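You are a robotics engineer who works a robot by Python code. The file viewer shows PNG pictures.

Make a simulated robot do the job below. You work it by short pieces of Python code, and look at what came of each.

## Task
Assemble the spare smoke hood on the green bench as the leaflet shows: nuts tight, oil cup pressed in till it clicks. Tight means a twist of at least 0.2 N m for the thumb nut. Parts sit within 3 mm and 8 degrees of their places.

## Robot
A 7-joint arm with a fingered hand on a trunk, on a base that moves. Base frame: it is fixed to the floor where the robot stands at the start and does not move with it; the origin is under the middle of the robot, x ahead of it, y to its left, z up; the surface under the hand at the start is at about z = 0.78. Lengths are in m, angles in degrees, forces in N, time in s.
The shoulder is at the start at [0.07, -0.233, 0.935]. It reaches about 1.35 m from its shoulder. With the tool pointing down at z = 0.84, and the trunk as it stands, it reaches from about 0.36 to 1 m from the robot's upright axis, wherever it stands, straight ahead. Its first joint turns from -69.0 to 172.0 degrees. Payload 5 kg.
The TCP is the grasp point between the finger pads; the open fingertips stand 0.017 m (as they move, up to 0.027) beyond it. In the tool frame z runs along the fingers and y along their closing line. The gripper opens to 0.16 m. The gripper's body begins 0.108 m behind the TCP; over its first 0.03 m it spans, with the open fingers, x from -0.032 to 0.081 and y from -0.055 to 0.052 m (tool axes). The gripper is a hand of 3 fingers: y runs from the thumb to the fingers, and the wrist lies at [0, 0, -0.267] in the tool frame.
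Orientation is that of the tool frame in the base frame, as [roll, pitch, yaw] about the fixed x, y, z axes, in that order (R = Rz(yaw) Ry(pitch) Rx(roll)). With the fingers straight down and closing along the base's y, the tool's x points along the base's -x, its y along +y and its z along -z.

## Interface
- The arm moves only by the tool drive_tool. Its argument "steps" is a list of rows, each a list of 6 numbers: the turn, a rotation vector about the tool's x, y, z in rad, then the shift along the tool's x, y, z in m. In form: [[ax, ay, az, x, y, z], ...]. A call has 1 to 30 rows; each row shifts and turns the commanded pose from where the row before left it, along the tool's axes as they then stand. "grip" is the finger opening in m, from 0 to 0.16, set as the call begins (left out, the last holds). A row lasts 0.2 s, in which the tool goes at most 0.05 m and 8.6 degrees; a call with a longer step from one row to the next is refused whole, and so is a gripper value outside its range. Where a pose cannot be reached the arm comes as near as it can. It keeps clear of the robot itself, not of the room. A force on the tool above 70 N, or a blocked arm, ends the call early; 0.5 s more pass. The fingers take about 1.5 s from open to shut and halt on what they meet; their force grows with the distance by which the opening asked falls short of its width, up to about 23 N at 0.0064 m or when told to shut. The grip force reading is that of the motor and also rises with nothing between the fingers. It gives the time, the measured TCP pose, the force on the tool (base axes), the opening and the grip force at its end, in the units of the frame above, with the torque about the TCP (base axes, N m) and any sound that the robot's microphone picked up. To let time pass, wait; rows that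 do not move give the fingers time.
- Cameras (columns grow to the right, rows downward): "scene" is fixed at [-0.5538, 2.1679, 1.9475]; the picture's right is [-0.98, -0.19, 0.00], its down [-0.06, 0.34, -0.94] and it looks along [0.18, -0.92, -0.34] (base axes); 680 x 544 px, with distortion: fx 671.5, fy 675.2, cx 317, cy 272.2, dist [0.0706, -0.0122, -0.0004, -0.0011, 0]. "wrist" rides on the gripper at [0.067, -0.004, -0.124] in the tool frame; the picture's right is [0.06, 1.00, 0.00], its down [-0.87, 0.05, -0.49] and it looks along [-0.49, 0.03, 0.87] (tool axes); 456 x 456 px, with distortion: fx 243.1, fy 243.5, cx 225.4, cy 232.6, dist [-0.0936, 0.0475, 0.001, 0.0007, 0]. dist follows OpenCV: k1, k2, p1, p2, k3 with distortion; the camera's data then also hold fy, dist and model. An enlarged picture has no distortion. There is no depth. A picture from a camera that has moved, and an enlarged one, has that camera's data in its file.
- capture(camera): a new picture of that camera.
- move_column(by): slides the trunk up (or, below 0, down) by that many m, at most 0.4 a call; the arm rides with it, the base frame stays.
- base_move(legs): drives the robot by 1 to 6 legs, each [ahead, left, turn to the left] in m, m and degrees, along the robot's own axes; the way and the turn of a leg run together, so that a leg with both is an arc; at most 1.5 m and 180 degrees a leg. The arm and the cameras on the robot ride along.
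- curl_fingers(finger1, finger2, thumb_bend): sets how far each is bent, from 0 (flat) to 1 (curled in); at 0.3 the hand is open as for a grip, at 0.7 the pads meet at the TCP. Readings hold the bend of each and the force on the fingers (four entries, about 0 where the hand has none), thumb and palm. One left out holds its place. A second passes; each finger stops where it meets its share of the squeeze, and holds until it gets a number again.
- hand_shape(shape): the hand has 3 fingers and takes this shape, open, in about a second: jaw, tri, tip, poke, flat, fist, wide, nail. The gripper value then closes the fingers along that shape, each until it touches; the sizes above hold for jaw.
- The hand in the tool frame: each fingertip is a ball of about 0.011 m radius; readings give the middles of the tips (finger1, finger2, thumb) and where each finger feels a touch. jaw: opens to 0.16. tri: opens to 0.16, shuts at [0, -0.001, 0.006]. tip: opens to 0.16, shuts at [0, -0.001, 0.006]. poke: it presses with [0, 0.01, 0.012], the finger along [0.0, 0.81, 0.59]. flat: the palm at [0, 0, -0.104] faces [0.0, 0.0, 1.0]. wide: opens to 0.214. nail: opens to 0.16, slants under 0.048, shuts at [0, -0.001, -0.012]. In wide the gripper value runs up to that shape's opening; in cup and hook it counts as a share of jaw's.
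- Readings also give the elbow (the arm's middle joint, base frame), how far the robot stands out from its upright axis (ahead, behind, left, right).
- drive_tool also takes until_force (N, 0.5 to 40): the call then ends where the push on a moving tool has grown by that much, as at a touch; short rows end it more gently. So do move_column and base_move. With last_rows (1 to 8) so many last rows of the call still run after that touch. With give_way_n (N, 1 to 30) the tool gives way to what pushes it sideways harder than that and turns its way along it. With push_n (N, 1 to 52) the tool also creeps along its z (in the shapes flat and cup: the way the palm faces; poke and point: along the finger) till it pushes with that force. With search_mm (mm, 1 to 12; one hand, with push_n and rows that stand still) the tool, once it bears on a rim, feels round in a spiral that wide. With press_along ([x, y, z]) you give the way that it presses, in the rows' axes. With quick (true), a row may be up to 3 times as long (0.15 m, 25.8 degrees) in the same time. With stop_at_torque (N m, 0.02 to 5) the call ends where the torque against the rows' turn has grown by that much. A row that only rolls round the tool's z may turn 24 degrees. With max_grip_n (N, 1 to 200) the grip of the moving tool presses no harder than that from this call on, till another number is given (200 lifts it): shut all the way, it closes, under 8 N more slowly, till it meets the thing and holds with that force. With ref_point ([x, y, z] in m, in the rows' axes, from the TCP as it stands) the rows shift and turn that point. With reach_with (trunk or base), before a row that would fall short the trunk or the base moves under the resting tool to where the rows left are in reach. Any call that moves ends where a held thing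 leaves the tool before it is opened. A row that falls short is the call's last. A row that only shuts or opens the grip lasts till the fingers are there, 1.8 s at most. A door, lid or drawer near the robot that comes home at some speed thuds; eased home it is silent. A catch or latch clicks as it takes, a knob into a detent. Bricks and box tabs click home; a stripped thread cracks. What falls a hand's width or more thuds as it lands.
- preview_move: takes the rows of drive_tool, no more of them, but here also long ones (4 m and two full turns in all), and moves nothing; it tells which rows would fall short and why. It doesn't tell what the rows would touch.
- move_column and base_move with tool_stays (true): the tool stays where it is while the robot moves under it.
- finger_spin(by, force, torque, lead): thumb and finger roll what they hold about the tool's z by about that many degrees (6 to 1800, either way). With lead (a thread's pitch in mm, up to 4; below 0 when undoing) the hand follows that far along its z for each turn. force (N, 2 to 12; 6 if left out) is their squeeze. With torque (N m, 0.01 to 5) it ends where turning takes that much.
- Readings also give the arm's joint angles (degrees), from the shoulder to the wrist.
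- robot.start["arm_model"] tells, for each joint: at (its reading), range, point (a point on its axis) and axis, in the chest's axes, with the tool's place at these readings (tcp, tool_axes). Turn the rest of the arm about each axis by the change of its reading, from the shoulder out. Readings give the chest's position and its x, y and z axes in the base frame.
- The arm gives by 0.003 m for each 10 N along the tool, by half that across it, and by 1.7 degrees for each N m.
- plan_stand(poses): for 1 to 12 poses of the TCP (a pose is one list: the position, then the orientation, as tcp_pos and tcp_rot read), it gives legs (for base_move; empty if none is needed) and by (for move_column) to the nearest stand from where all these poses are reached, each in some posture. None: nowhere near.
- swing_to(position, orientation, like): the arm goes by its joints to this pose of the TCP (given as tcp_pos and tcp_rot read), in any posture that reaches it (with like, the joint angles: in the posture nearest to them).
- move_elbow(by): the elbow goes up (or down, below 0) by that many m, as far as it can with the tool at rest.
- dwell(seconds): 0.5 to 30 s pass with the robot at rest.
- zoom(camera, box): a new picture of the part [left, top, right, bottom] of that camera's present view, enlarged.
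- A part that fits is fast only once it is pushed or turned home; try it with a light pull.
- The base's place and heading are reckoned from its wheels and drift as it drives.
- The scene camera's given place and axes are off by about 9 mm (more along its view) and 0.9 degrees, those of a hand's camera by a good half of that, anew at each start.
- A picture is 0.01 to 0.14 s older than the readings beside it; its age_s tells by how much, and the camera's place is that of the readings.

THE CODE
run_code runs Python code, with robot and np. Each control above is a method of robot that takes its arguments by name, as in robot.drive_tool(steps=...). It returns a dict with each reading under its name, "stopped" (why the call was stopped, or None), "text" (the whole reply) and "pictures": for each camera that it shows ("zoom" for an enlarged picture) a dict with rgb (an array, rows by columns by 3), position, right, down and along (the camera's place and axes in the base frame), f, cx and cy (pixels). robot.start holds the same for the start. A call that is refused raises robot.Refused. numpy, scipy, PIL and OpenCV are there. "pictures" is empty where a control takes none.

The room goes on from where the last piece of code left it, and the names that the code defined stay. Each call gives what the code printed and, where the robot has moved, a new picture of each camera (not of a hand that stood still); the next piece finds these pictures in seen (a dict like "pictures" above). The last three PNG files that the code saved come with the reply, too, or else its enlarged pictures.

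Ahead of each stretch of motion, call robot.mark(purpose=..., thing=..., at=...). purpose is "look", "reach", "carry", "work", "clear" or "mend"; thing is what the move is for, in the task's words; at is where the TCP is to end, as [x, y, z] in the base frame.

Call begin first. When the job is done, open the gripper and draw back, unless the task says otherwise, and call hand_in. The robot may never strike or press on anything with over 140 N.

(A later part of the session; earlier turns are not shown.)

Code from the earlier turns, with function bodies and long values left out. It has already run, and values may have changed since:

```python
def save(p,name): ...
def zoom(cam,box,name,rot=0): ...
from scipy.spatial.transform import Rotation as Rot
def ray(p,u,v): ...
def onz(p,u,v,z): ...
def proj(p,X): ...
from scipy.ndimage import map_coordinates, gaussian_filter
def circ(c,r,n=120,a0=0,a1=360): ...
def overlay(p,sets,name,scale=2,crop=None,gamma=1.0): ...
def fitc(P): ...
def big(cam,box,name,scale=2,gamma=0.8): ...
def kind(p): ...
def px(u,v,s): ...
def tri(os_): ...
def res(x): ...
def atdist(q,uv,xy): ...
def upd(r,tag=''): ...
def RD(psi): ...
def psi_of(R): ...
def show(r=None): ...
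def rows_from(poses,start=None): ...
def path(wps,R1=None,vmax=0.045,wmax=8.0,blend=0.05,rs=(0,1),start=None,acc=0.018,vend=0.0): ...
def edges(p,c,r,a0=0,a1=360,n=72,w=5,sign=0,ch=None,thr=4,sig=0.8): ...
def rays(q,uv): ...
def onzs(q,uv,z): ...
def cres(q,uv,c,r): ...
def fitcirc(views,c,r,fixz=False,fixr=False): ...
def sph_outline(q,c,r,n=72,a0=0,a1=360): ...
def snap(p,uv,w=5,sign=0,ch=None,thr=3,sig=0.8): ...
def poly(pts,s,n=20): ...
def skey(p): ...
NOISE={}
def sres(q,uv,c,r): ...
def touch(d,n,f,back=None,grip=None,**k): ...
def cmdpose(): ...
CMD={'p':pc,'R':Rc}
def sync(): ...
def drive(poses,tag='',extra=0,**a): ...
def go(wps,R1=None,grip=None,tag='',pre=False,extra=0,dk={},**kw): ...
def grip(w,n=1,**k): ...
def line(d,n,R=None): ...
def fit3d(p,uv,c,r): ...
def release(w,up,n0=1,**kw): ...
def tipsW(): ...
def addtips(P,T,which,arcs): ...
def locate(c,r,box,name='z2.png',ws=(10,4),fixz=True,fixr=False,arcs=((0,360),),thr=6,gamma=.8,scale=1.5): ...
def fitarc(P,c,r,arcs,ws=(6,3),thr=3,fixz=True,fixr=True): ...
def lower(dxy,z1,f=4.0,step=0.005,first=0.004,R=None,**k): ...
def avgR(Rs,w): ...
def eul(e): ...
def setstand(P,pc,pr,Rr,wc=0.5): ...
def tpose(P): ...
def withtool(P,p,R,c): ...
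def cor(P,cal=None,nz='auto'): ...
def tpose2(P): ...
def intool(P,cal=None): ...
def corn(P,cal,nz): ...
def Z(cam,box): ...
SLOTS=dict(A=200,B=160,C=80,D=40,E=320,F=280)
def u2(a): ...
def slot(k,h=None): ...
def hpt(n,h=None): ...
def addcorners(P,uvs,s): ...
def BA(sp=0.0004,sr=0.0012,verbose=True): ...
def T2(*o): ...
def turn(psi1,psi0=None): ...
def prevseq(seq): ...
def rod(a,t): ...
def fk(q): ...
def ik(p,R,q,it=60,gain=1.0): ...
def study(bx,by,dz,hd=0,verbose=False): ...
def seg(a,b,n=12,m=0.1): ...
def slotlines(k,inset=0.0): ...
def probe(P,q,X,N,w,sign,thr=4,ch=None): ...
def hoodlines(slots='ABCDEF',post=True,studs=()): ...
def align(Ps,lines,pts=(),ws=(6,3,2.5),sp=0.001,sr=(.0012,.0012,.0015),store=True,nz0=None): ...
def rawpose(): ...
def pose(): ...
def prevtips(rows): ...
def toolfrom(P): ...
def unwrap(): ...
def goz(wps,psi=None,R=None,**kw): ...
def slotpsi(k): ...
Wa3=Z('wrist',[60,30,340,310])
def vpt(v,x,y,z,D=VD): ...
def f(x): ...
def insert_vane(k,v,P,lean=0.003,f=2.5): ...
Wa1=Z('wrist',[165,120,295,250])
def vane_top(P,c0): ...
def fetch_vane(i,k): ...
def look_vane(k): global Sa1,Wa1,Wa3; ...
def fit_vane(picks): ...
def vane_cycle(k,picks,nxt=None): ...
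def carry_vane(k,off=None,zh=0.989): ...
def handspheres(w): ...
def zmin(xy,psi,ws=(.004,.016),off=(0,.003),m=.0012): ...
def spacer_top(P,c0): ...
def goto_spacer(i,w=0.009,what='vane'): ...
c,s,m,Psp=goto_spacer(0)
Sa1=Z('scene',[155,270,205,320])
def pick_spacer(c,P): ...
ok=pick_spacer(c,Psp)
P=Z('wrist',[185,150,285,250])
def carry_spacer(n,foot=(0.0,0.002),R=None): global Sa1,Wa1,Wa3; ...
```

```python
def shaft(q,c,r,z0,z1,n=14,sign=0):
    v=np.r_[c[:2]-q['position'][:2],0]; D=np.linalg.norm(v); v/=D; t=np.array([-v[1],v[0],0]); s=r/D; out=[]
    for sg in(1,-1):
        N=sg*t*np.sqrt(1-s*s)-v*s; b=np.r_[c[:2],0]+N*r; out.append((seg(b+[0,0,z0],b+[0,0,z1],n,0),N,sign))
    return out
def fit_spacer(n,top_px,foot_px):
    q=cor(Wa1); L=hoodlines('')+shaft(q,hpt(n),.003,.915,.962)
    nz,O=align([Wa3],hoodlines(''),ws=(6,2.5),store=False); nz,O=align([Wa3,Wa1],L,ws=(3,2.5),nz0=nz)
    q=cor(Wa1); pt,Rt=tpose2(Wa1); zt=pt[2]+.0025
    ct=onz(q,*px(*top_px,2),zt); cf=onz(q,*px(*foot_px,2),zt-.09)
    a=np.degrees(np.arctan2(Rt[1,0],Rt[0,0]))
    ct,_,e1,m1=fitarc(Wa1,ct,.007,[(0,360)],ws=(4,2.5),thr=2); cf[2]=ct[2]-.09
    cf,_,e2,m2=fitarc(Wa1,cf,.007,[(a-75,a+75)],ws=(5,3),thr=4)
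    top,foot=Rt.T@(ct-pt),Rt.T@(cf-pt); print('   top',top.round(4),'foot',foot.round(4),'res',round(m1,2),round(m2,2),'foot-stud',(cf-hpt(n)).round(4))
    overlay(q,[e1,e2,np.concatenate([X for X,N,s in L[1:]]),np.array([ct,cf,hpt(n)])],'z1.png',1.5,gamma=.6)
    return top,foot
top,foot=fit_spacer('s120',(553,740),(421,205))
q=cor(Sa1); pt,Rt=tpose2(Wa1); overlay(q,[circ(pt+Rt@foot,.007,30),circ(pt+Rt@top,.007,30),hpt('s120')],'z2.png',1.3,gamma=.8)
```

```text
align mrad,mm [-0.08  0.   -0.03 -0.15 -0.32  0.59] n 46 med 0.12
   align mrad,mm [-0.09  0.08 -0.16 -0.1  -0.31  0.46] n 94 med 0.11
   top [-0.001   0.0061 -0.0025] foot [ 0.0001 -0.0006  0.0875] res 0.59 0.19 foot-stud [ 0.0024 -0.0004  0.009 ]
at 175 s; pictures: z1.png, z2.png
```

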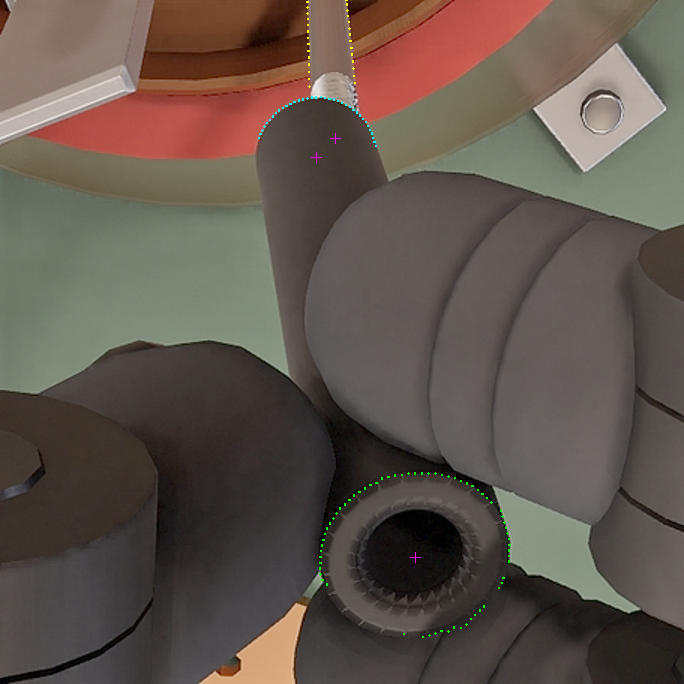

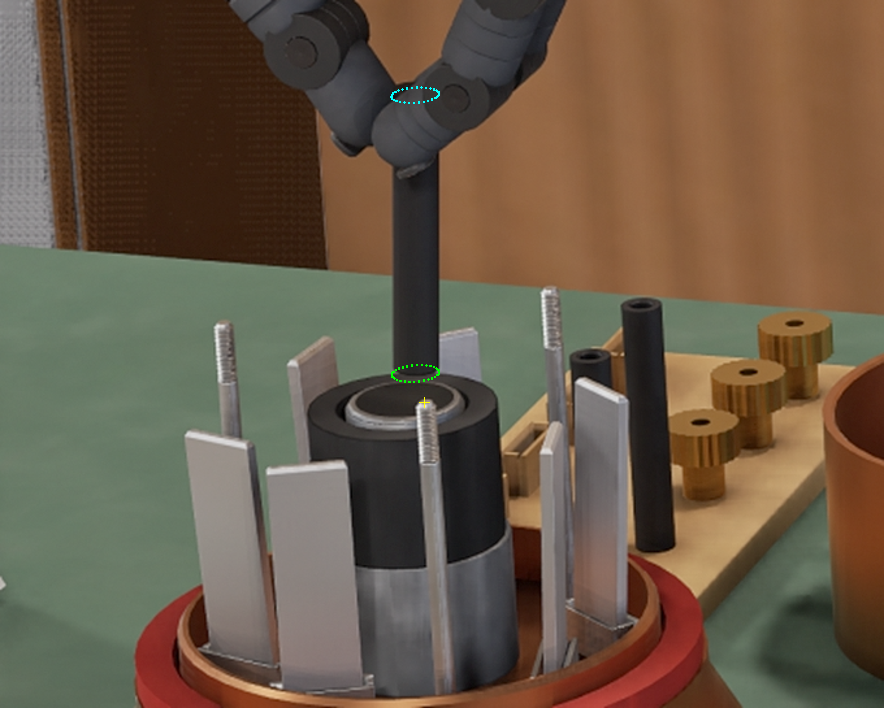

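```python
def insert_tube(n,top,foot,P,zend=0.9815,f=2.5):
    pt,Rt=tpose2(P); ax=Rt@(foot-top); ax/=np.linalg.norm(ax); rv=np.cross(ax,[0,0,-1.]); dR=Rot.from_rotvec(rv).as_matrix()
    base=hpt(n)-dR@Rt@foot+(CMD['p']-pt); Rc=dR@CMD['R']; up=np.array([0,0,1.])
    print('   tilt',np.degrees(rv).round(1),'corr',(base-CMD['p']).round(4))
    tgt=base+up*.004; ps=[(CMD['p']+(tgt-CMD['p'])*t,avgR([CMD['R'],Rc],[1-t+1e-9,t])) for t in(.35,.75,1)]+[(base+up*.002,Rc),(base,Rc),(base-up*.003,Rc)]
    m=int(np.ceil((base[2]-.003-zend)/.005)); ps+=[(np.r_[base[:2],z],Rc) for z in np.linspace(base[2]-.003,zend,m+1)[1:]]
    r=drive(ps,'tube',until_force=f); print('   depth',round(base[2]-CMD['p'][2],4)); return r
r=insert_tube('s120',top+[.0007,0,-.0015],foot+[.0005,0,-.0015],Wa1)
Wa1=Z('wrist',[165,140,295,270]); Sa1=Z('scene',[155,265,205,320]); overlay(Wa1,[],'z1.png',1.3,gamma=.6); overlay(Sa1,[],'z2.png',1.2,gamma=.8)
```

```text
tilt [0.6 4.1 0. ] corr [ 0.0038 -0.     -0.0107]
t 179.7 pos [0.414, -0.1555, 0.9928] rot [176.1, 0.8, -89.8] F [0.7, -3.4, -0.1] T [-0.01, -0.04, 0.02] w 0.0001 gf 7.8 stopped stopped in row 23: the force on the tool changed by as much as was asked; the commanded pose now lies on the row's line, as far along as the tool got
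   tips [[0.0148, 0.006, 0.006], [-0.0143, 0.0078, 0.0056], [-0.0002, -0.011, 0.004]] ff [5.5, 3.2, 0.0, 0.1, 5.9, 0.0] q [123.8, 21.7, -113.5, 117.8, -65.5, 26.7, 4.7] {'touch': [[0.0069, 0.0047, 0.006], [-0.0068, 0.0047, 0.0048], [0.0006, -0.0017, 0.0051]], "joints allow a turn about the tool's z of": [170.0, -180.0], 'stopped in row 23': "the force on the tool changed by as much as was asked; the commanded pose now lies on the row's line, as far along as the tool got"}
   cmd [ 0.4158 -0.1573  0.9935] psi -270.0
   depth 0.0768
at 180 s; pictures: scene, wrist, z1.png, z2.png
```

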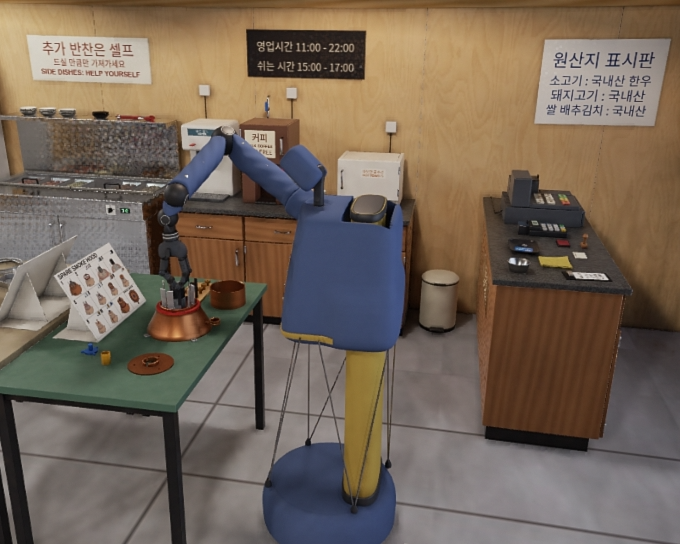

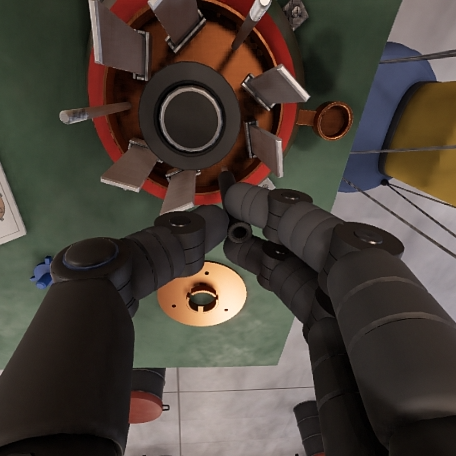

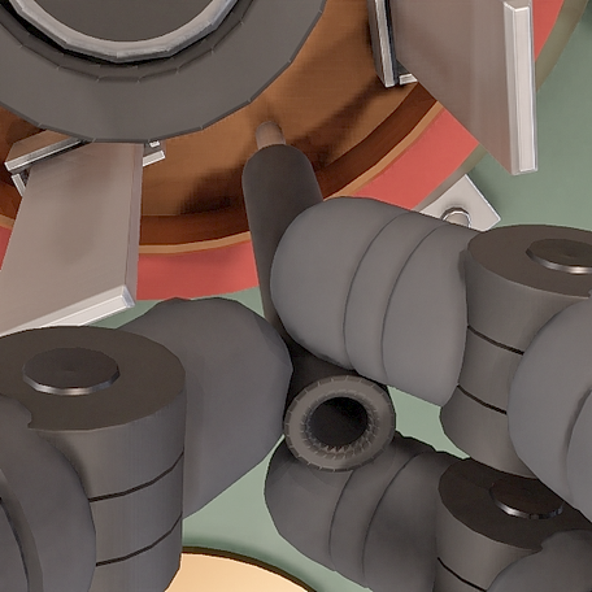

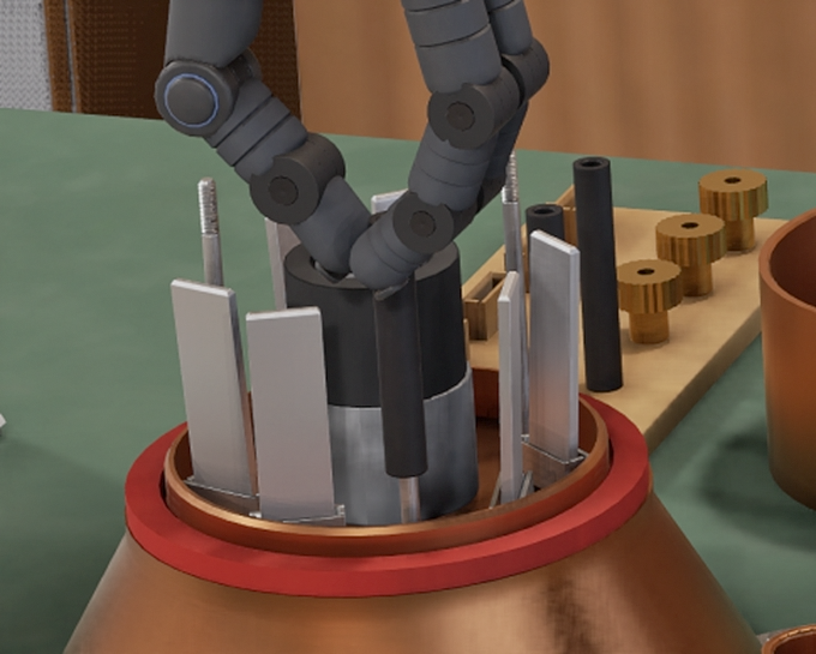

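```python
r=lower([0,-.0012],0.9815,f=5.0,first=0.003)
c,s,m,Psp=goto_spacer(1,w=0.013,what='spacer tube')
Sa1=Z('scene',[155,270,205,320]); overlay(Sa1,[],'z2.png',1.2,gamma=.8)
```

```text
t 180.7 pos [0.4141, -0.1571, 0.9807] rot [176.0, 0.8, -89.8] F [0.1, -2.8, 0.1] T [0.01, -0.03, 0.02] w 0.0001 gf 8.0 stopped None
   tips [[0.0148, 0.006, 0.006], [-0.0143, 0.0078, 0.0056], [-0.0002, -0.011, 0.004]] ff [5.2, 3.6, 0.0, 0.0, 5.6, 0.0] q [122.9, 21.6, -113.8, 118.0, -65.2, 25.6, 4.9] {'touch': [[0.0064, 0.0058, 0.0065], [-0.0068, 0.0049, 0.0052], [-0.0001, -0.0019, 0.0039]], "joints allow a turn about the tool's z of": [170.0, -180.0]}
   cmd [ 0.4157 -0.1584  0.9813] psi -270.0
t 182.5 pos [0.4133, -0.1562, 1.0109] rot [176.0, 0.8, -89.8] F [0.2, 1.1, 0.7] T [0.01, 0.02, 0.0] w 0.0139 gf 0.0 stopped None
   tips [[0.0151, 0.0165, 0.006], [-0.0151, 0.017, 0.0062], [0.0002, -0.0186, 0.0052]] ff [0.1, 0.0, 0.0, 0.0, 0.1, 0.0] q [124.7, 22.1, -112.5, 117.6, -66.6, 28.1, 4.4] {"joints allow a turn about the tool's z of": [170.0, -180.0]}
   cmd [ 0.4157 -0.1584  1.012 ] psi -270.0
t 185.0 pos [0.4773, -0.4544, 0.9089] rot [179.7, 0.2, -89.9] F [0.1, -0.3, -0.5] T [0.03, 0.0, 0.01] w 0.0266 gf 0.1 stopped None
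   tips [[0.0148, 0.0223, 0.0061], [-0.0151, 0.0242, 0.0063], [-0.0003, -0.025, 0.0051]] ff [0.0, 0.0, 0.0, 0.0, 0.1, 0.0] q [124.9, 45.9, -130.2, 117.2, -67.3, 14.8, -24.2] {"joints allow a turn about the tool's z of": [200.0, -150.0]}
   cmd [ 0.478  -0.4552  0.91  ] psi 90.0
   top [ 0.4743 -0.4559  0.883 ] 25.2 0.38
at 185 s; pictures: scene, wrist, z3.png, z2.png
```

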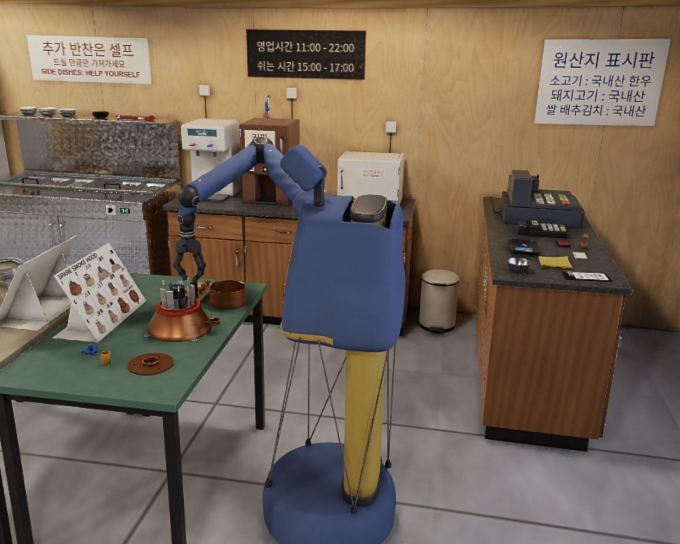

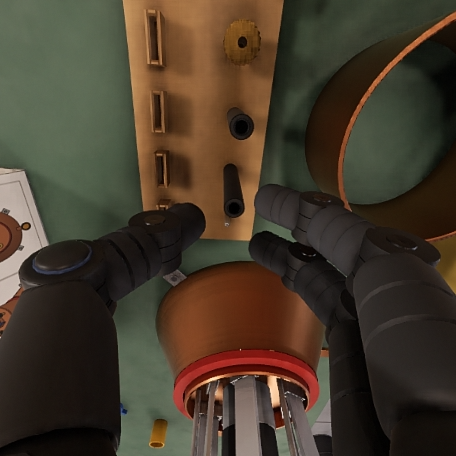

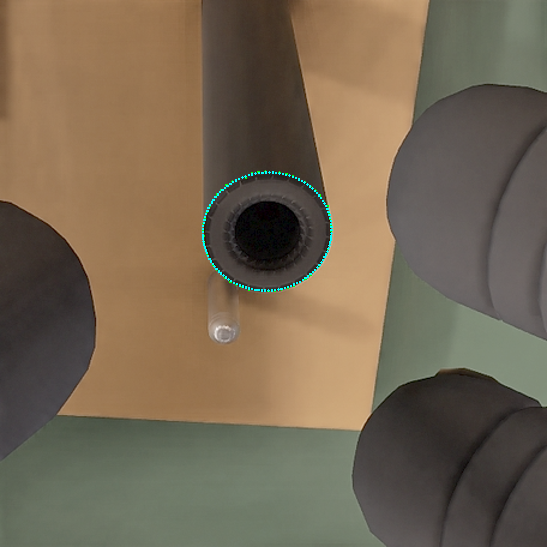

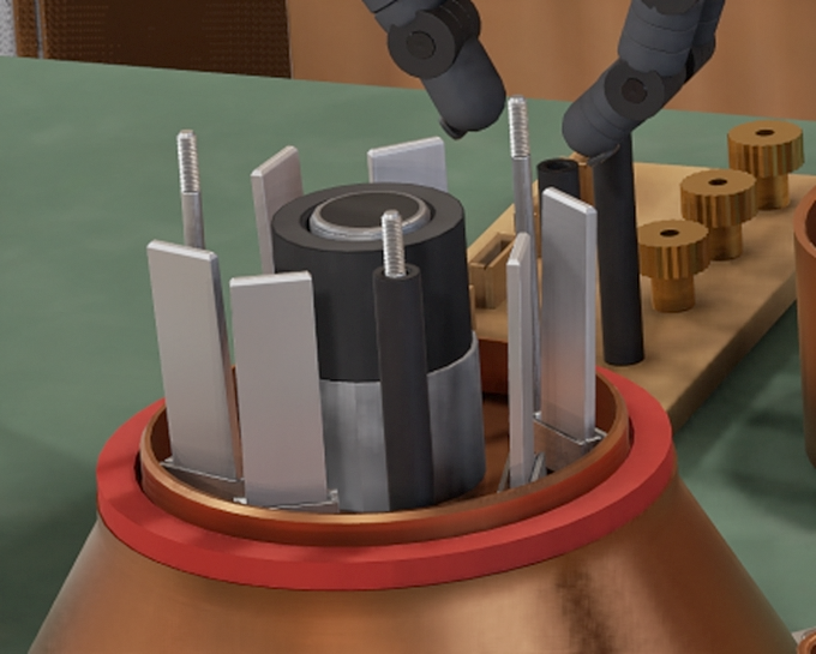

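```python
RT=Rot.from_euler('y',4.1,degrees=True).as_matrix()@RD(90)
def fetch_tube(c,P,n):
    if not pick_spacer(c,P): print('CHECK GRIP'); return
    r=carry_spacer(n,foot=(0.0006,-0.0006),R=RT)
    overlay(Wa1,[],'z1.png',2,gamma=.6)
fetch_tube(c,Psp,'s0')
overlay(cor(Wa3),[np.array([hpt(n)[:3] for n in('s0','s120','s240','post')])],'z2.png',1.3,gamma=.7)
```

```text
t 186.9 pos [0.477, -0.455, 0.8803] rot [179.7, 0.2, -89.9] F [0.3, -0.4, -0.2] T [0.02, 0.03, -0.01] w 0.0266 gf 0.0 stopped None
   tips [[0.0148, 0.0223, 0.0061], [-0.0151, 0.0242, 0.0063], [-0.0003, -0.025, 0.0051]] ff [0.1, 0.0, 0.0, 0.0, 0.2, 0.1] q [120.2, 47.1, -127.3, 116.7, -68.5, 11.7, -24.8] {"joints allow a turn about the tool's z of": [200.0, -150.0]}
   cmd [ 0.4789 -0.4562  0.88  ] psi -270.0
t 188.7 pos [0.4772, -0.455, 0.8804] rot [179.7, 0.2, -89.9] F [-0.6, 0.5, 0.1] T [-0.01, 0.0, 0.02] w 0.0 gf 7.8 stopped None
   tips [[0.0153, 0.0066, 0.0059], [-0.0148, 0.0077, 0.0062], [0.0001, -0.0116, 0.0039]] ff [3.0, 3.2, 0.0, 0.0, 5.4, 0.0] q [120.2, 47.2, -127.3, 116.7, -68.5, 11.6, -24.8] {'mean force': [-0.09, 0.18, -0.1], 'touch': [[0.0064, 0.0048, 0.0058], [-0.0075, 0.0045, 0.0055], [0.0001, -0.002, 0.0041]], "joints allow a turn about the tool's z of": [200.0, -150.0]}
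   cmd [ 0.4789 -0.4562  0.88  ] psi -270.0
t 192.1 pos [0.5006, -0.208, 1.0807] rot [175.9, 0.0, -89.8] F [-0.2, 0.1, -0.5] T [-0.01, -0.01, 0.02] w 0.0 gf 5.5 stopped None
   tips [[0.0153, 0.0048, 0.0046], [-0.0142, 0.0067, 0.0068], [-0.0001, -0.0096, 0.0038]] ff [2.2, 3.2, 0.0, 0.0, 2.9, 0.0] q [130.8, 22.4, -118.8, 105.9, -69.6, 36.5, -10.4] {'touch': [[0.0061, 0.0072, 0.0027], [-0.0072, 0.0082, 0.0044], [0.0007, -0.0005, 0.0041]], "joints allow a turn about the tool's z of": [180.0, -170.0]}
   cmd [ 0.5024 -0.2097  1.081 ] psi 90.0
at 192 s; pictures: scene, wrist, z1.png, z2.png
```

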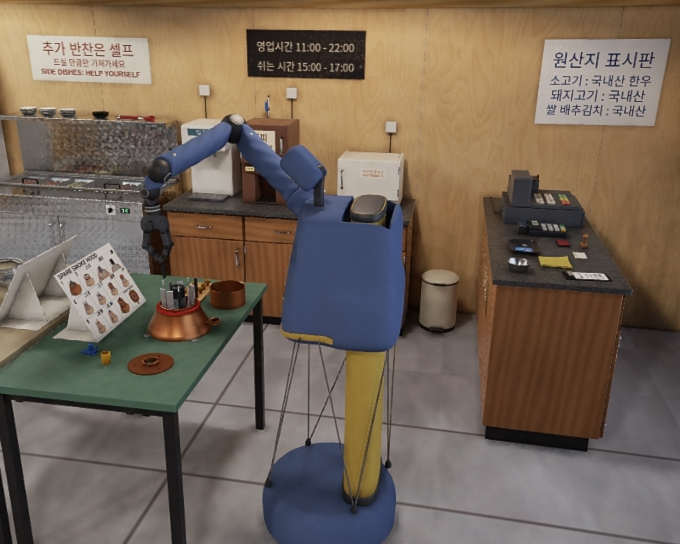

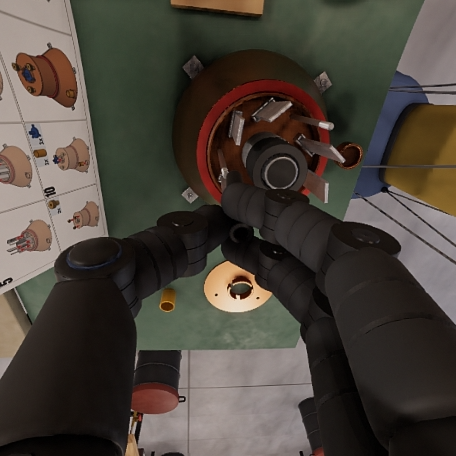

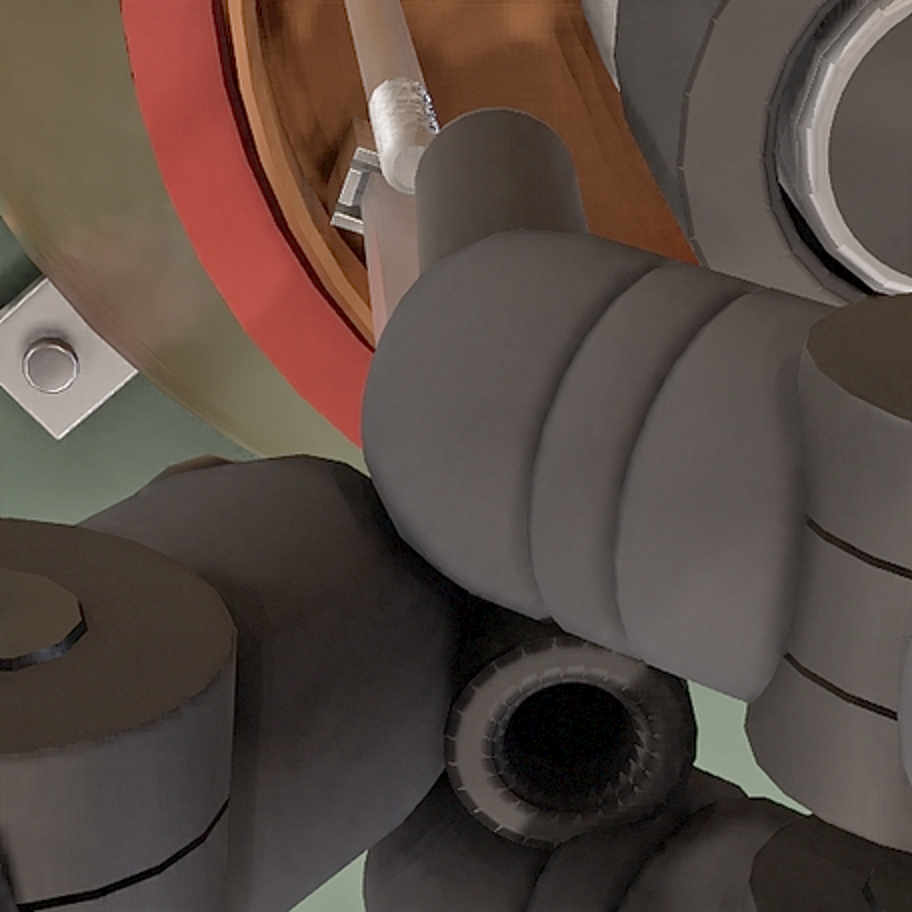

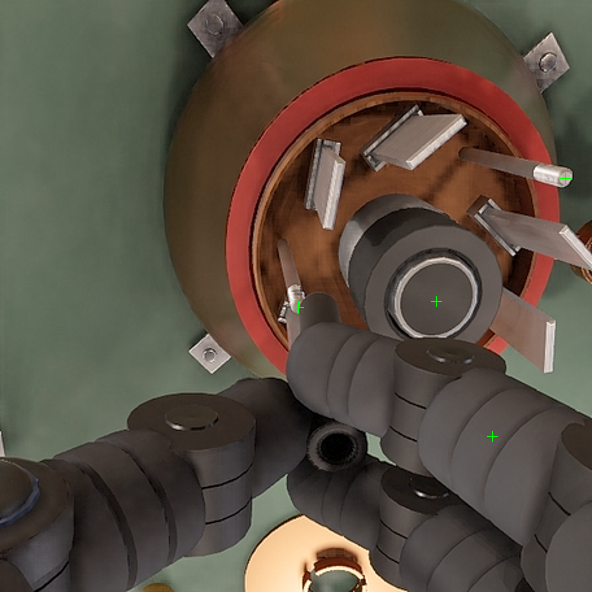

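```python
def fit_spacer(n,top_px,foot_px,pts=(),zt=.0035):
    q=cor(Wa1); L=hoodlines('')+shaft(q,hpt(n),.003,.915,.962)
    nz,O=align([Wa3],hoodlines(''),pts,ws=(6,2.5),store=False); nz,O=align([Wa3,Wa1],L,pts,ws=(3,2.5),nz0=nz)
    q=cor(Wa1); pt,Rt=tpose2(Wa1); zt=pt[2]+zt
    ct=onz(q,*px(*top_px,2),zt); cf=onz(q,*px(*foot_px,2),zt-.09); a=np.degrees(np.arctan2(Rt[1,0],Rt[0,0]))
    cf,_,e2,m2=fitarc(Wa1,cf,.007,[(a-75,a+75)],ws=(5,3),thr=4)
    top,foot=Rt.T@(ct-pt),Rt.T@(cf-pt); print('   top',top.round(4),'foot',foot.round(4),'res',round(m2,2),'foot-stud',(cf-hpt(n)).round(4))
    overlay(q,[circ(ct,.007,40),e2,np.concatenate([X for X,N,s in L[1:]]),np.array([ct,cf,hpt(n)])],'z1.png',1.2,gamma=.6)
    overlay(cor(Sa1),[circ(cf,.007,30),circ(ct,.007,30),hpt(n)],'z2.png',1.2,gamma=.8)
    return top,foot
top,foot=fit_spacer('s0',(570,745),(497,182),[(Wa3,hpt('s240'),px(565,179,1.3))])
```

```text
align mrad,mm [ 0.07 -0.03  0.05  0.43  0.1   0.83] n 48 med 0.04
   align mrad,mm [ 0.02  0.16 -0.31  0.39  0.13  0.37] n 109 med 0.14
   top [-0.0008  0.0069 -0.003 ] foot [0.0025 0.0055 0.0871] res 0.37 foot-stud [-0.006  -0.0012  0.0099]
at 192 s; pictures: z1.png, z2.png
```

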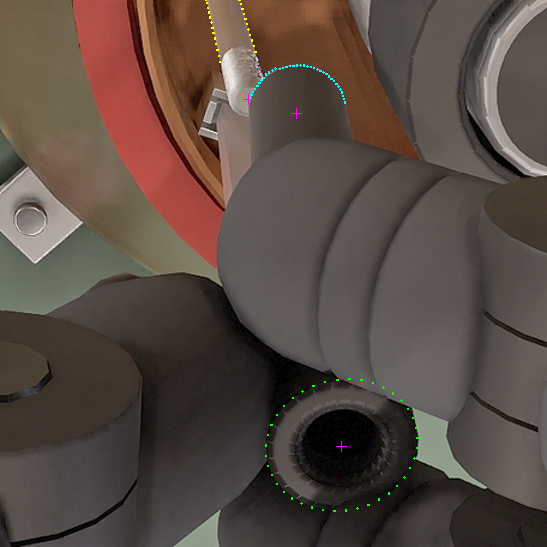

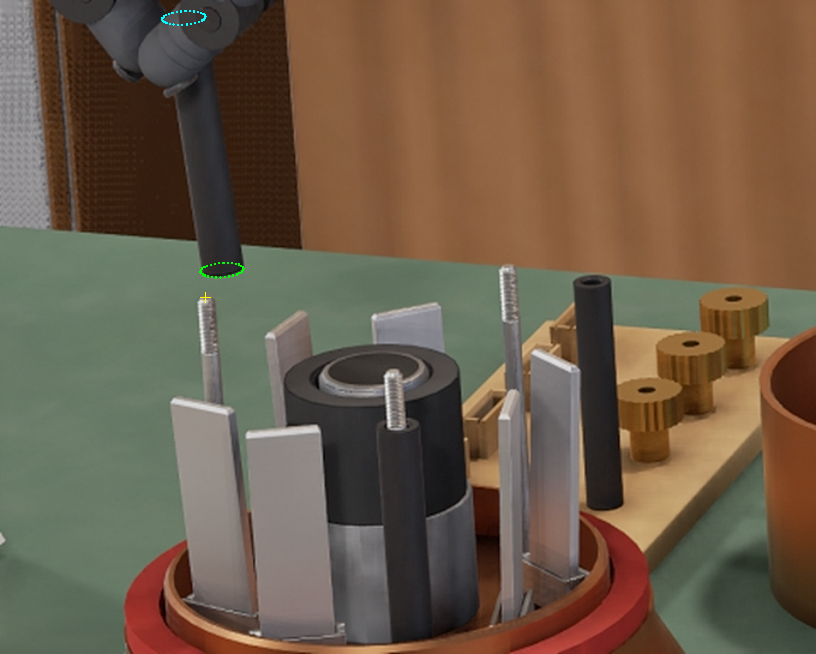

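```python
r=insert_tube('s0',top+[.0008,0,0],foot,Wa1,f=3.0,zend=0.982)
Sa1=Z('scene',[155,265,205,320]); overlay(Sa1,[],'z2.png',1.2,gamma=.8)
```

```text
tilt [ 1.6 -3.3  0. ] corr [ 0.0011 -0.0012 -0.0094]
t 197.4 pos [0.5014, -0.2081, 0.9819] rot [179.1, 1.7, -89.8] F [0.8, -0.5, 0.1] T [0.05, 0.0, -0.01] w 0.0 gf 6.1 stopped None
   tips [[0.0153, 0.0048, 0.0046], [-0.0147, 0.0062, 0.0061], [-0.0001, -0.0096, 0.0038]] ff [2.8, 2.2, 0.1, 0.0, 2.8, 0.0] q [124.5, 24.1, -120.4, 110.7, -63.5, 24.8, -5.9] {'touch': [[0.0075, 0.0077, 0.0031], [-0.0071, 0.007, 0.0042], [0.0012, -0.0006, 0.0038]], "joints allow a turn about the tool's z of": [180.0, -170.0]}
   cmd [ 0.5036 -0.2101  0.9823] psi -269.9
   depth 0.0893
at 197 s; pictures: scene, wrist, z2.png
```

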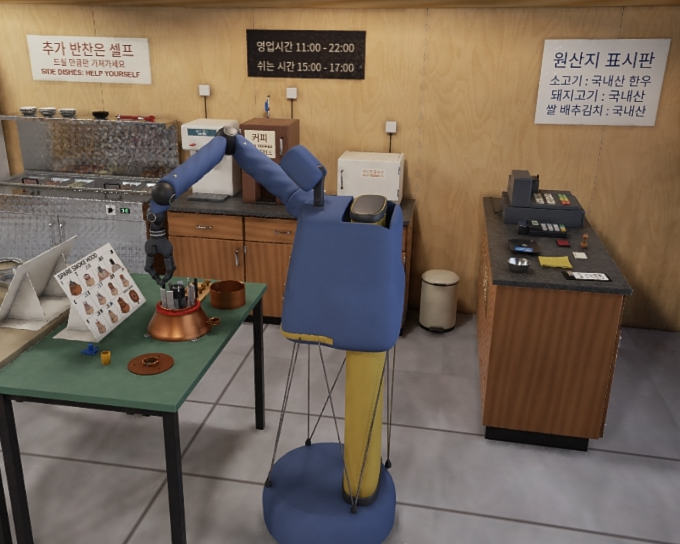

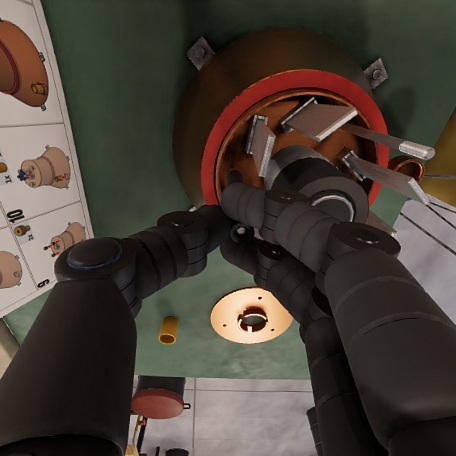

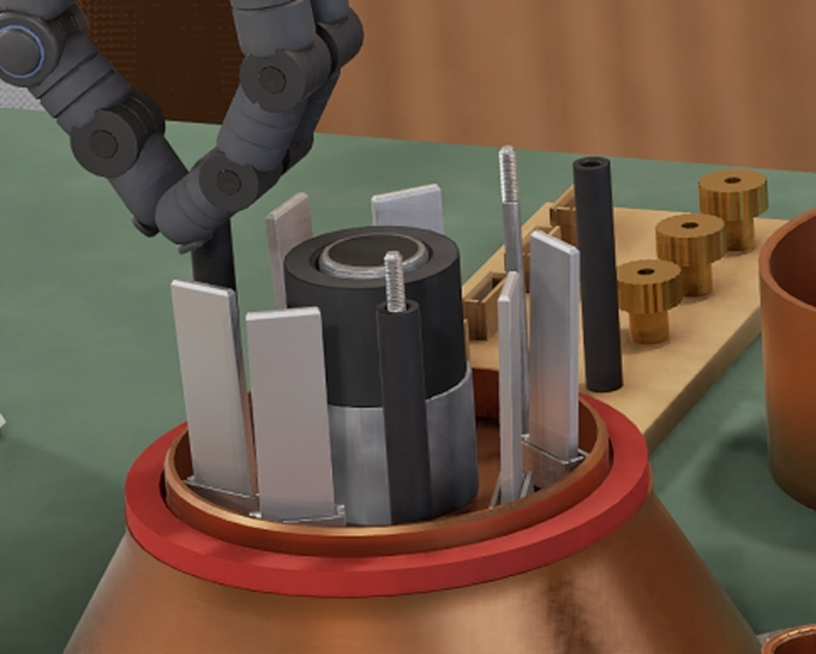

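```python
def pick_spacer(c,P):
    pt,Rt=tpose2(P); d=c-(pt+Rt@np.array([0,.00425,pt[2]-c[2]]))
    r=lower(d[:2],.8803,f=3.0)
    if r['stopped']: return False
    r=grip(0.0,1,max_grip_n=5); return min(r['finger forces'][:2])>0.5
c,s,m,Psp=goto_spacer(2,w=0.02,what='spacer tube')
Sa0=Z('scene',[155,270,205,320]); overlay(Sa0,[],'z2.png',1.1,gamma=.8)
Wnut=Z('wrist',[195,0,285,160]); Wshell=Z('wrist',[290,30,456,300])
RT=Rot.from_euler('y',3.0,degrees=True).as_matrix()@RD(90)
if s>15 and np.hypot(c[0]-.4738,c[1]+.5054)<.002:
    if pick_spacer(c,Psp):
        r=carry_spacer('s240',foot=(0.0008,0.001),R=RT); overlay(Wa1,[],'z1.png',2,gamma=.6)
        overlay(cor(Wa3),[np.array([hpt(n)[:3] for n in('s0','s120','s240','post')])],'z3.png',1.3,gamma=.7)
```

```text
t 199.1 pos [0.5012, -0.2084, 1.0113] rot [179.1, 1.7, -89.9] F [0.7, -0.4, -0.6] T [-0.02, 0.01, 0.01] w 0.0205 gf 0.1 stopped None
   tips [[0.0153, 0.0212, 0.0061], [-0.0152, 0.0198, 0.0054], [0.0006, -0.0219, 0.0047]] ff [0.1, 0.1, 0.0, 0.1, 0.1, 0.0] q [126.3, 24.5, -119.2, 110.3, -65.0, 27.1, -6.5] {"joints allow a turn about the tool's z of": [180.0, -170.0]}
   cmd [ 0.5036 -0.2101  1.012 ] psi -269.9
t 201.7 pos [0.4757, -0.5044, 0.9082] rot [179.9, -0.1, -89.8] F [-0.5, 0.1, -1.0] T [-0.01, -0.03, -0.01] w 0.0261 gf 0.0 stopped None
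   tips [[0.0147, 0.0236, 0.0068], [-0.0155, 0.0224, 0.006], [0.0005, -0.025, 0.0054]] ff [0.0, 0.0, 0.0, 0.0, 0.0, 0.0] q [126.3, 50.1, -132.1, 116.2, -69.0, 14.3, -29.7] {"joints allow a turn about the tool's z of": [200.0, -140.0]}
   cmd [ 0.478  -0.5054  0.91  ] psi 90.0
   top [ 0.4744 -0.5051  0.883 ] 21.7 0.33
t 203.4 pos [0.4783, -0.5047, 0.8785] rot [179.9, -0.1, -89.8] F [0.6, 0.5, -0.2] T [0.0, 0.01, 0.03] w 0.0261 gf 0.1 stopped None
   tips [[0.0147, 0.0236, 0.0068], [-0.0155, 0.0224, 0.006], [0.0005, -0.025, 0.0054]] ff [0.1, 0.0, 0.1, 0.0, 0.0, 0.0] q [120.9, 51.3, -128.3, 115.5, -70.2, 11.0, -30.3] {"joints allow a turn about the tool's z of": [200.0, -140.0]}
   cmd [ 0.4799 -0.5054  0.8802] psi -270.0
t 204.9 pos [0.4782, -0.5046, 0.8786] rot [179.9, -0.1, -89.8] F [-0.1, -0.1, -0.1] T [-0.02, 0.01, -0.01] w 0.0003 gf 5.3 stopped None
   tips [[0.0149, 0.01, 0.0061], [-0.0153, 0.0103, 0.0057], [-0.0003, -0.0111, 0.0045]] ff [1.7, 1.6, 0.0, 0.1, 3.3, 0.0] q [120.9, 51.4, -128.3, 115.5, -70.2, 11.0, -30.3] {'mean force': [0.2, -0.09, 0.12], 'touch': [[0.0071, 0.0078, 0.0059], [-0.0073, 0.0069, 0.0063], [-0.0006, -0.0008, 0.0047]], "joints allow a turn about the tool's z of": [200.0, -140.0]}
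   cmd [ 0.4799 -0.5054  0.8802] psi -270.0
t 208.1 pos [0.413, -0.2589, 1.0809] rot [177.2, 0.1, -89.8] F [-0.3, 0.3, 0.7] T [0.02, -0.01, 0.01] w 0.0 gf 5.1 stopped None
   tips [[0.0149, 0.01, 0.0061], [-0.0153, 0.0103, 0.0057], [-0.0003, -0.0111, 0.0045]] ff [2.1, 2.2, 0.1, 0.1, 3.7, 0.0] q [134.2, 30.8, -116.6, 120.5, -69.4, 33.5, -3.5] {'touch': [[0.0071, 0.0052, 0.0056], [-0.0079, 0.0061, 0.0054], [0.0005, -0.0011, 0.0051]], "joints allow a turn about the tool's z of": [170.0, -170.0]}
   cmd [ 0.4142 -0.2579  1.081 ] psi 90.0
at 208 s; pictures: scene, wrist, z2.png, z1.png, z3.png
```

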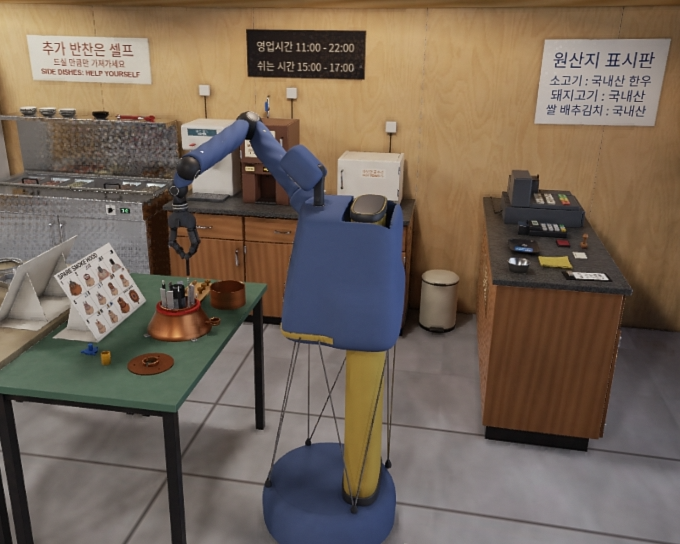

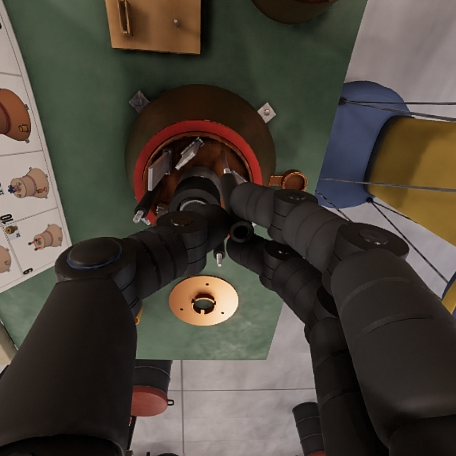

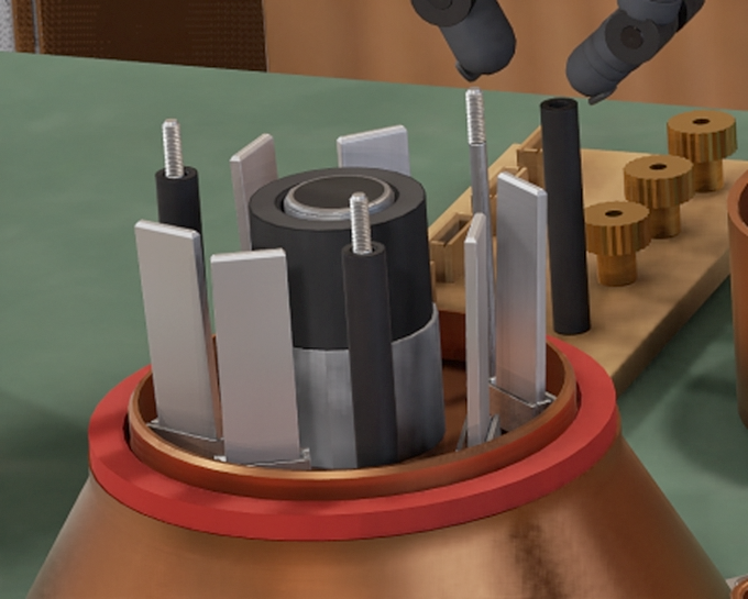

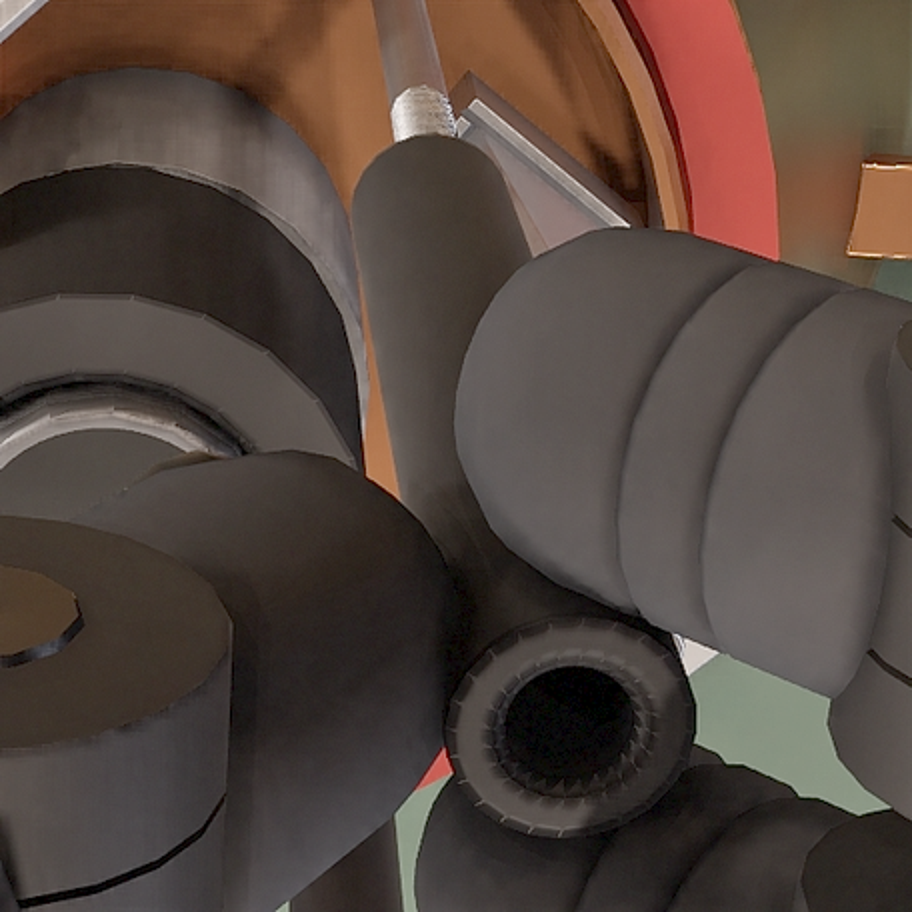

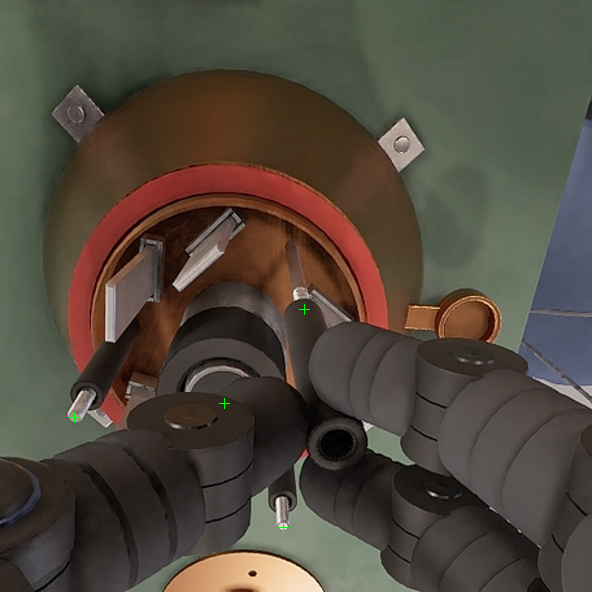

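```python
top,foot=fit_spacer('s240',(570,727),(432,210),[(Wa3,hpt('s0'),px(74,416,1.3)),(Wa3,hpt('s120'),px(283,525,1.3))],zt=.005)
if np.abs(NOISE[skey(Wa1)][3:]).max()<.002:
    r=insert_tube('s240',top*[0,1,1],foot,Wa1,f=3.0,zend=0.982)
Ssh=Z('scene',[200,268,256,313])
c0=onz(cor(Ssh),340,175,.864); print(c0)
overlay(Ssh,[],'z3.png',1.4,gamma=.8)
```

```text
align mrad,mm [ 0.06 -0.04  0.21 -0.14  0.12  0.77] n 23 med 0.22
   align mrad,mm [ 0.01 -0.05  0.27 -0.12 -0.11  0.49] n 79 med 0.12
   top [ 0.0013  0.0066 -0.0047] foot [0.0005 0.0001 0.0851] res 0.2 foot-stud [ 0.001  -0.0002  0.0119]
   tilt [0.3 1.2 0. ] corr [ 0.0008 -0.0003 -0.0121]
t 213.1 pos [0.4136, -0.2563, 0.9809] rot [175.8, 0.5, -89.8] F [-0.1, 0.7, -0.6] T [-0.02, 0.04, -0.02] w 0.0 gf 4.3 stopped None
   tips [[0.0149, 0.01, 0.0061], [-0.0153, 0.0103, 0.0057], [-0.0002, -0.0092, 0.004]] ff [2.9, 2.4, 0.0, 0.1, 3.6, 0.0] q [127.0, 30.2, -120.2, 121.9, -64.8, 25.6, -1.9] {'touch': [[0.0067, 0.0073, 0.006], [-0.007, 0.0066, 0.0059], [0.0004, 0.0009, 0.0056]], "joints allow a turn about the tool's z of": [170.0, -170.0]}
   cmd [ 0.4155 -0.2578  0.9823] psi -269.9
   depth 0.0867
[ 0.33344802 -0.53567403  0.864     ]
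at 213 s; pictures: scene, wrist, z1.png, z2.png, z3.png
```

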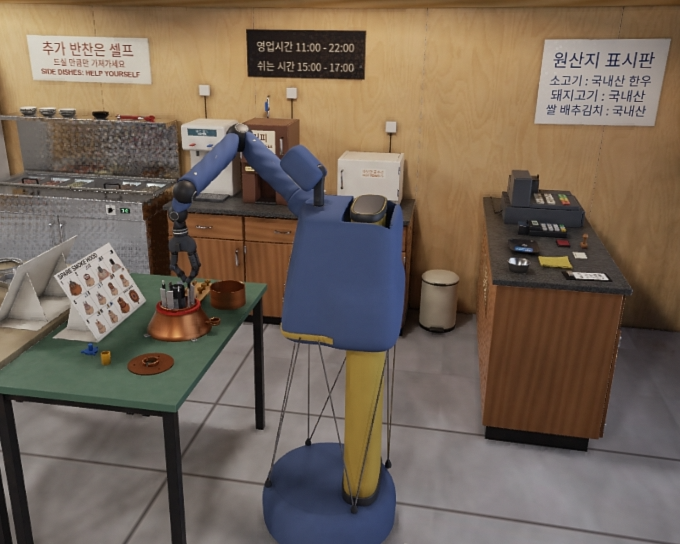

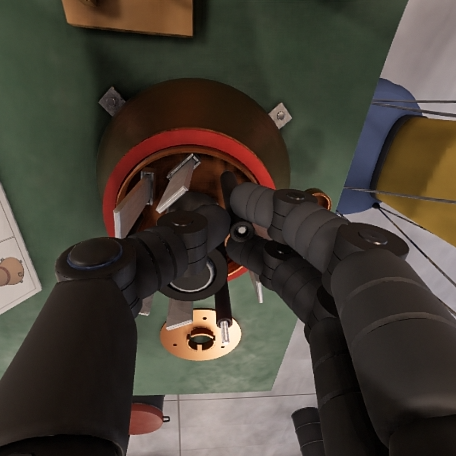

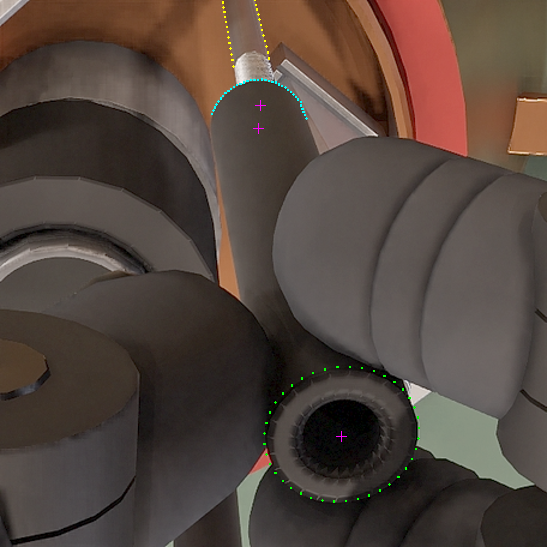

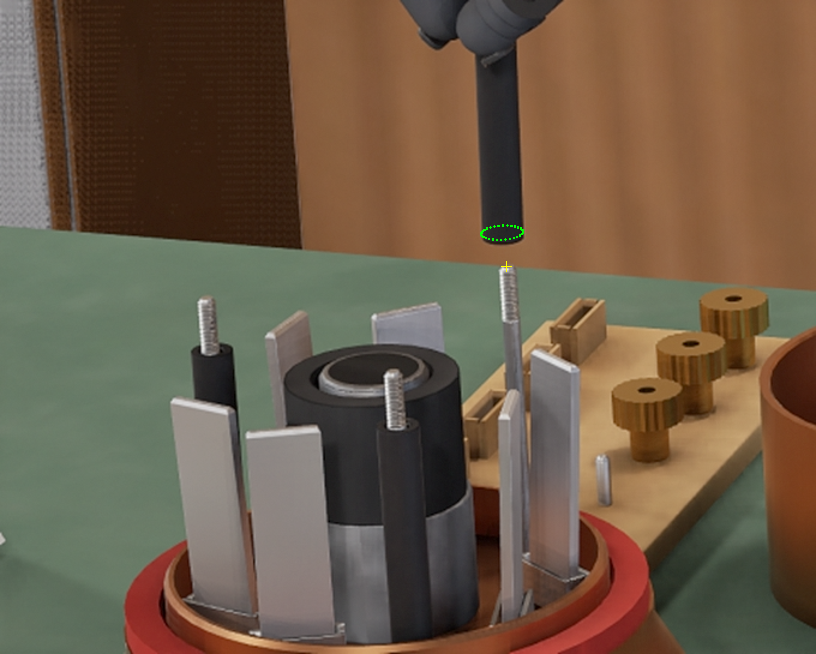

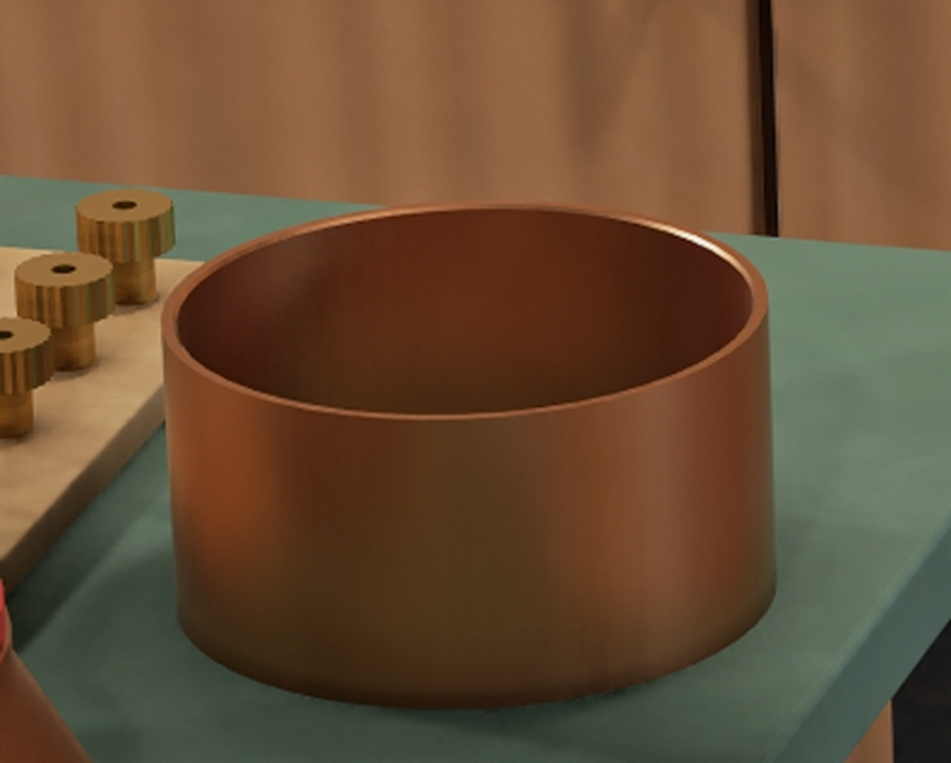

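```python
es=snap(Ssh,poly([(163,322),(172,350),(205,380),(270,405),(350,417),(440,420),(540,412),(630,393),(710,362),(755,328),(769,295),(755,263),(715,237),(650,216),(570,205)],1.4,60),w=3,thr=2)
eb=snap(Ssh,poly([(180,630),(205,660),(270,688),(360,705),(450,709),(550,702),(650,680),(730,645),(770,608)],1.4,40),w=4,thr=2)
cb,rb,m=fitcirc([(Ssh,eb)],[.33,-.5,.780],.078,fixz=True); print('bottom',cb,rb,m)
zt=atdist(cor(Ssh),px(466,311,1.4),cb)[2]; ct,rt,m=fitcirc([(Ssh,es)],[*cb[:2],zt],.078,fixz=True); print('top',ct,rt,m)
overlay(cor(Wshell),[circ(ct,rt),circ(cb,rb),circ(ct,rt-.0035)],'z1.png',1.8,gamma=.7)
overlay(Wnut,[],'z2.png',1.8,gamma=.7)
```

```text
bottom [ 0.32593287 -0.50188479  0.78      ] 0.07842360986700188 0.14492046774238282
top [ 0.32703661 -0.5049958   0.85893335] 0.07848365032294621 0.30322512257867673
at 213 s; pictures: z1.png, z2.png
```

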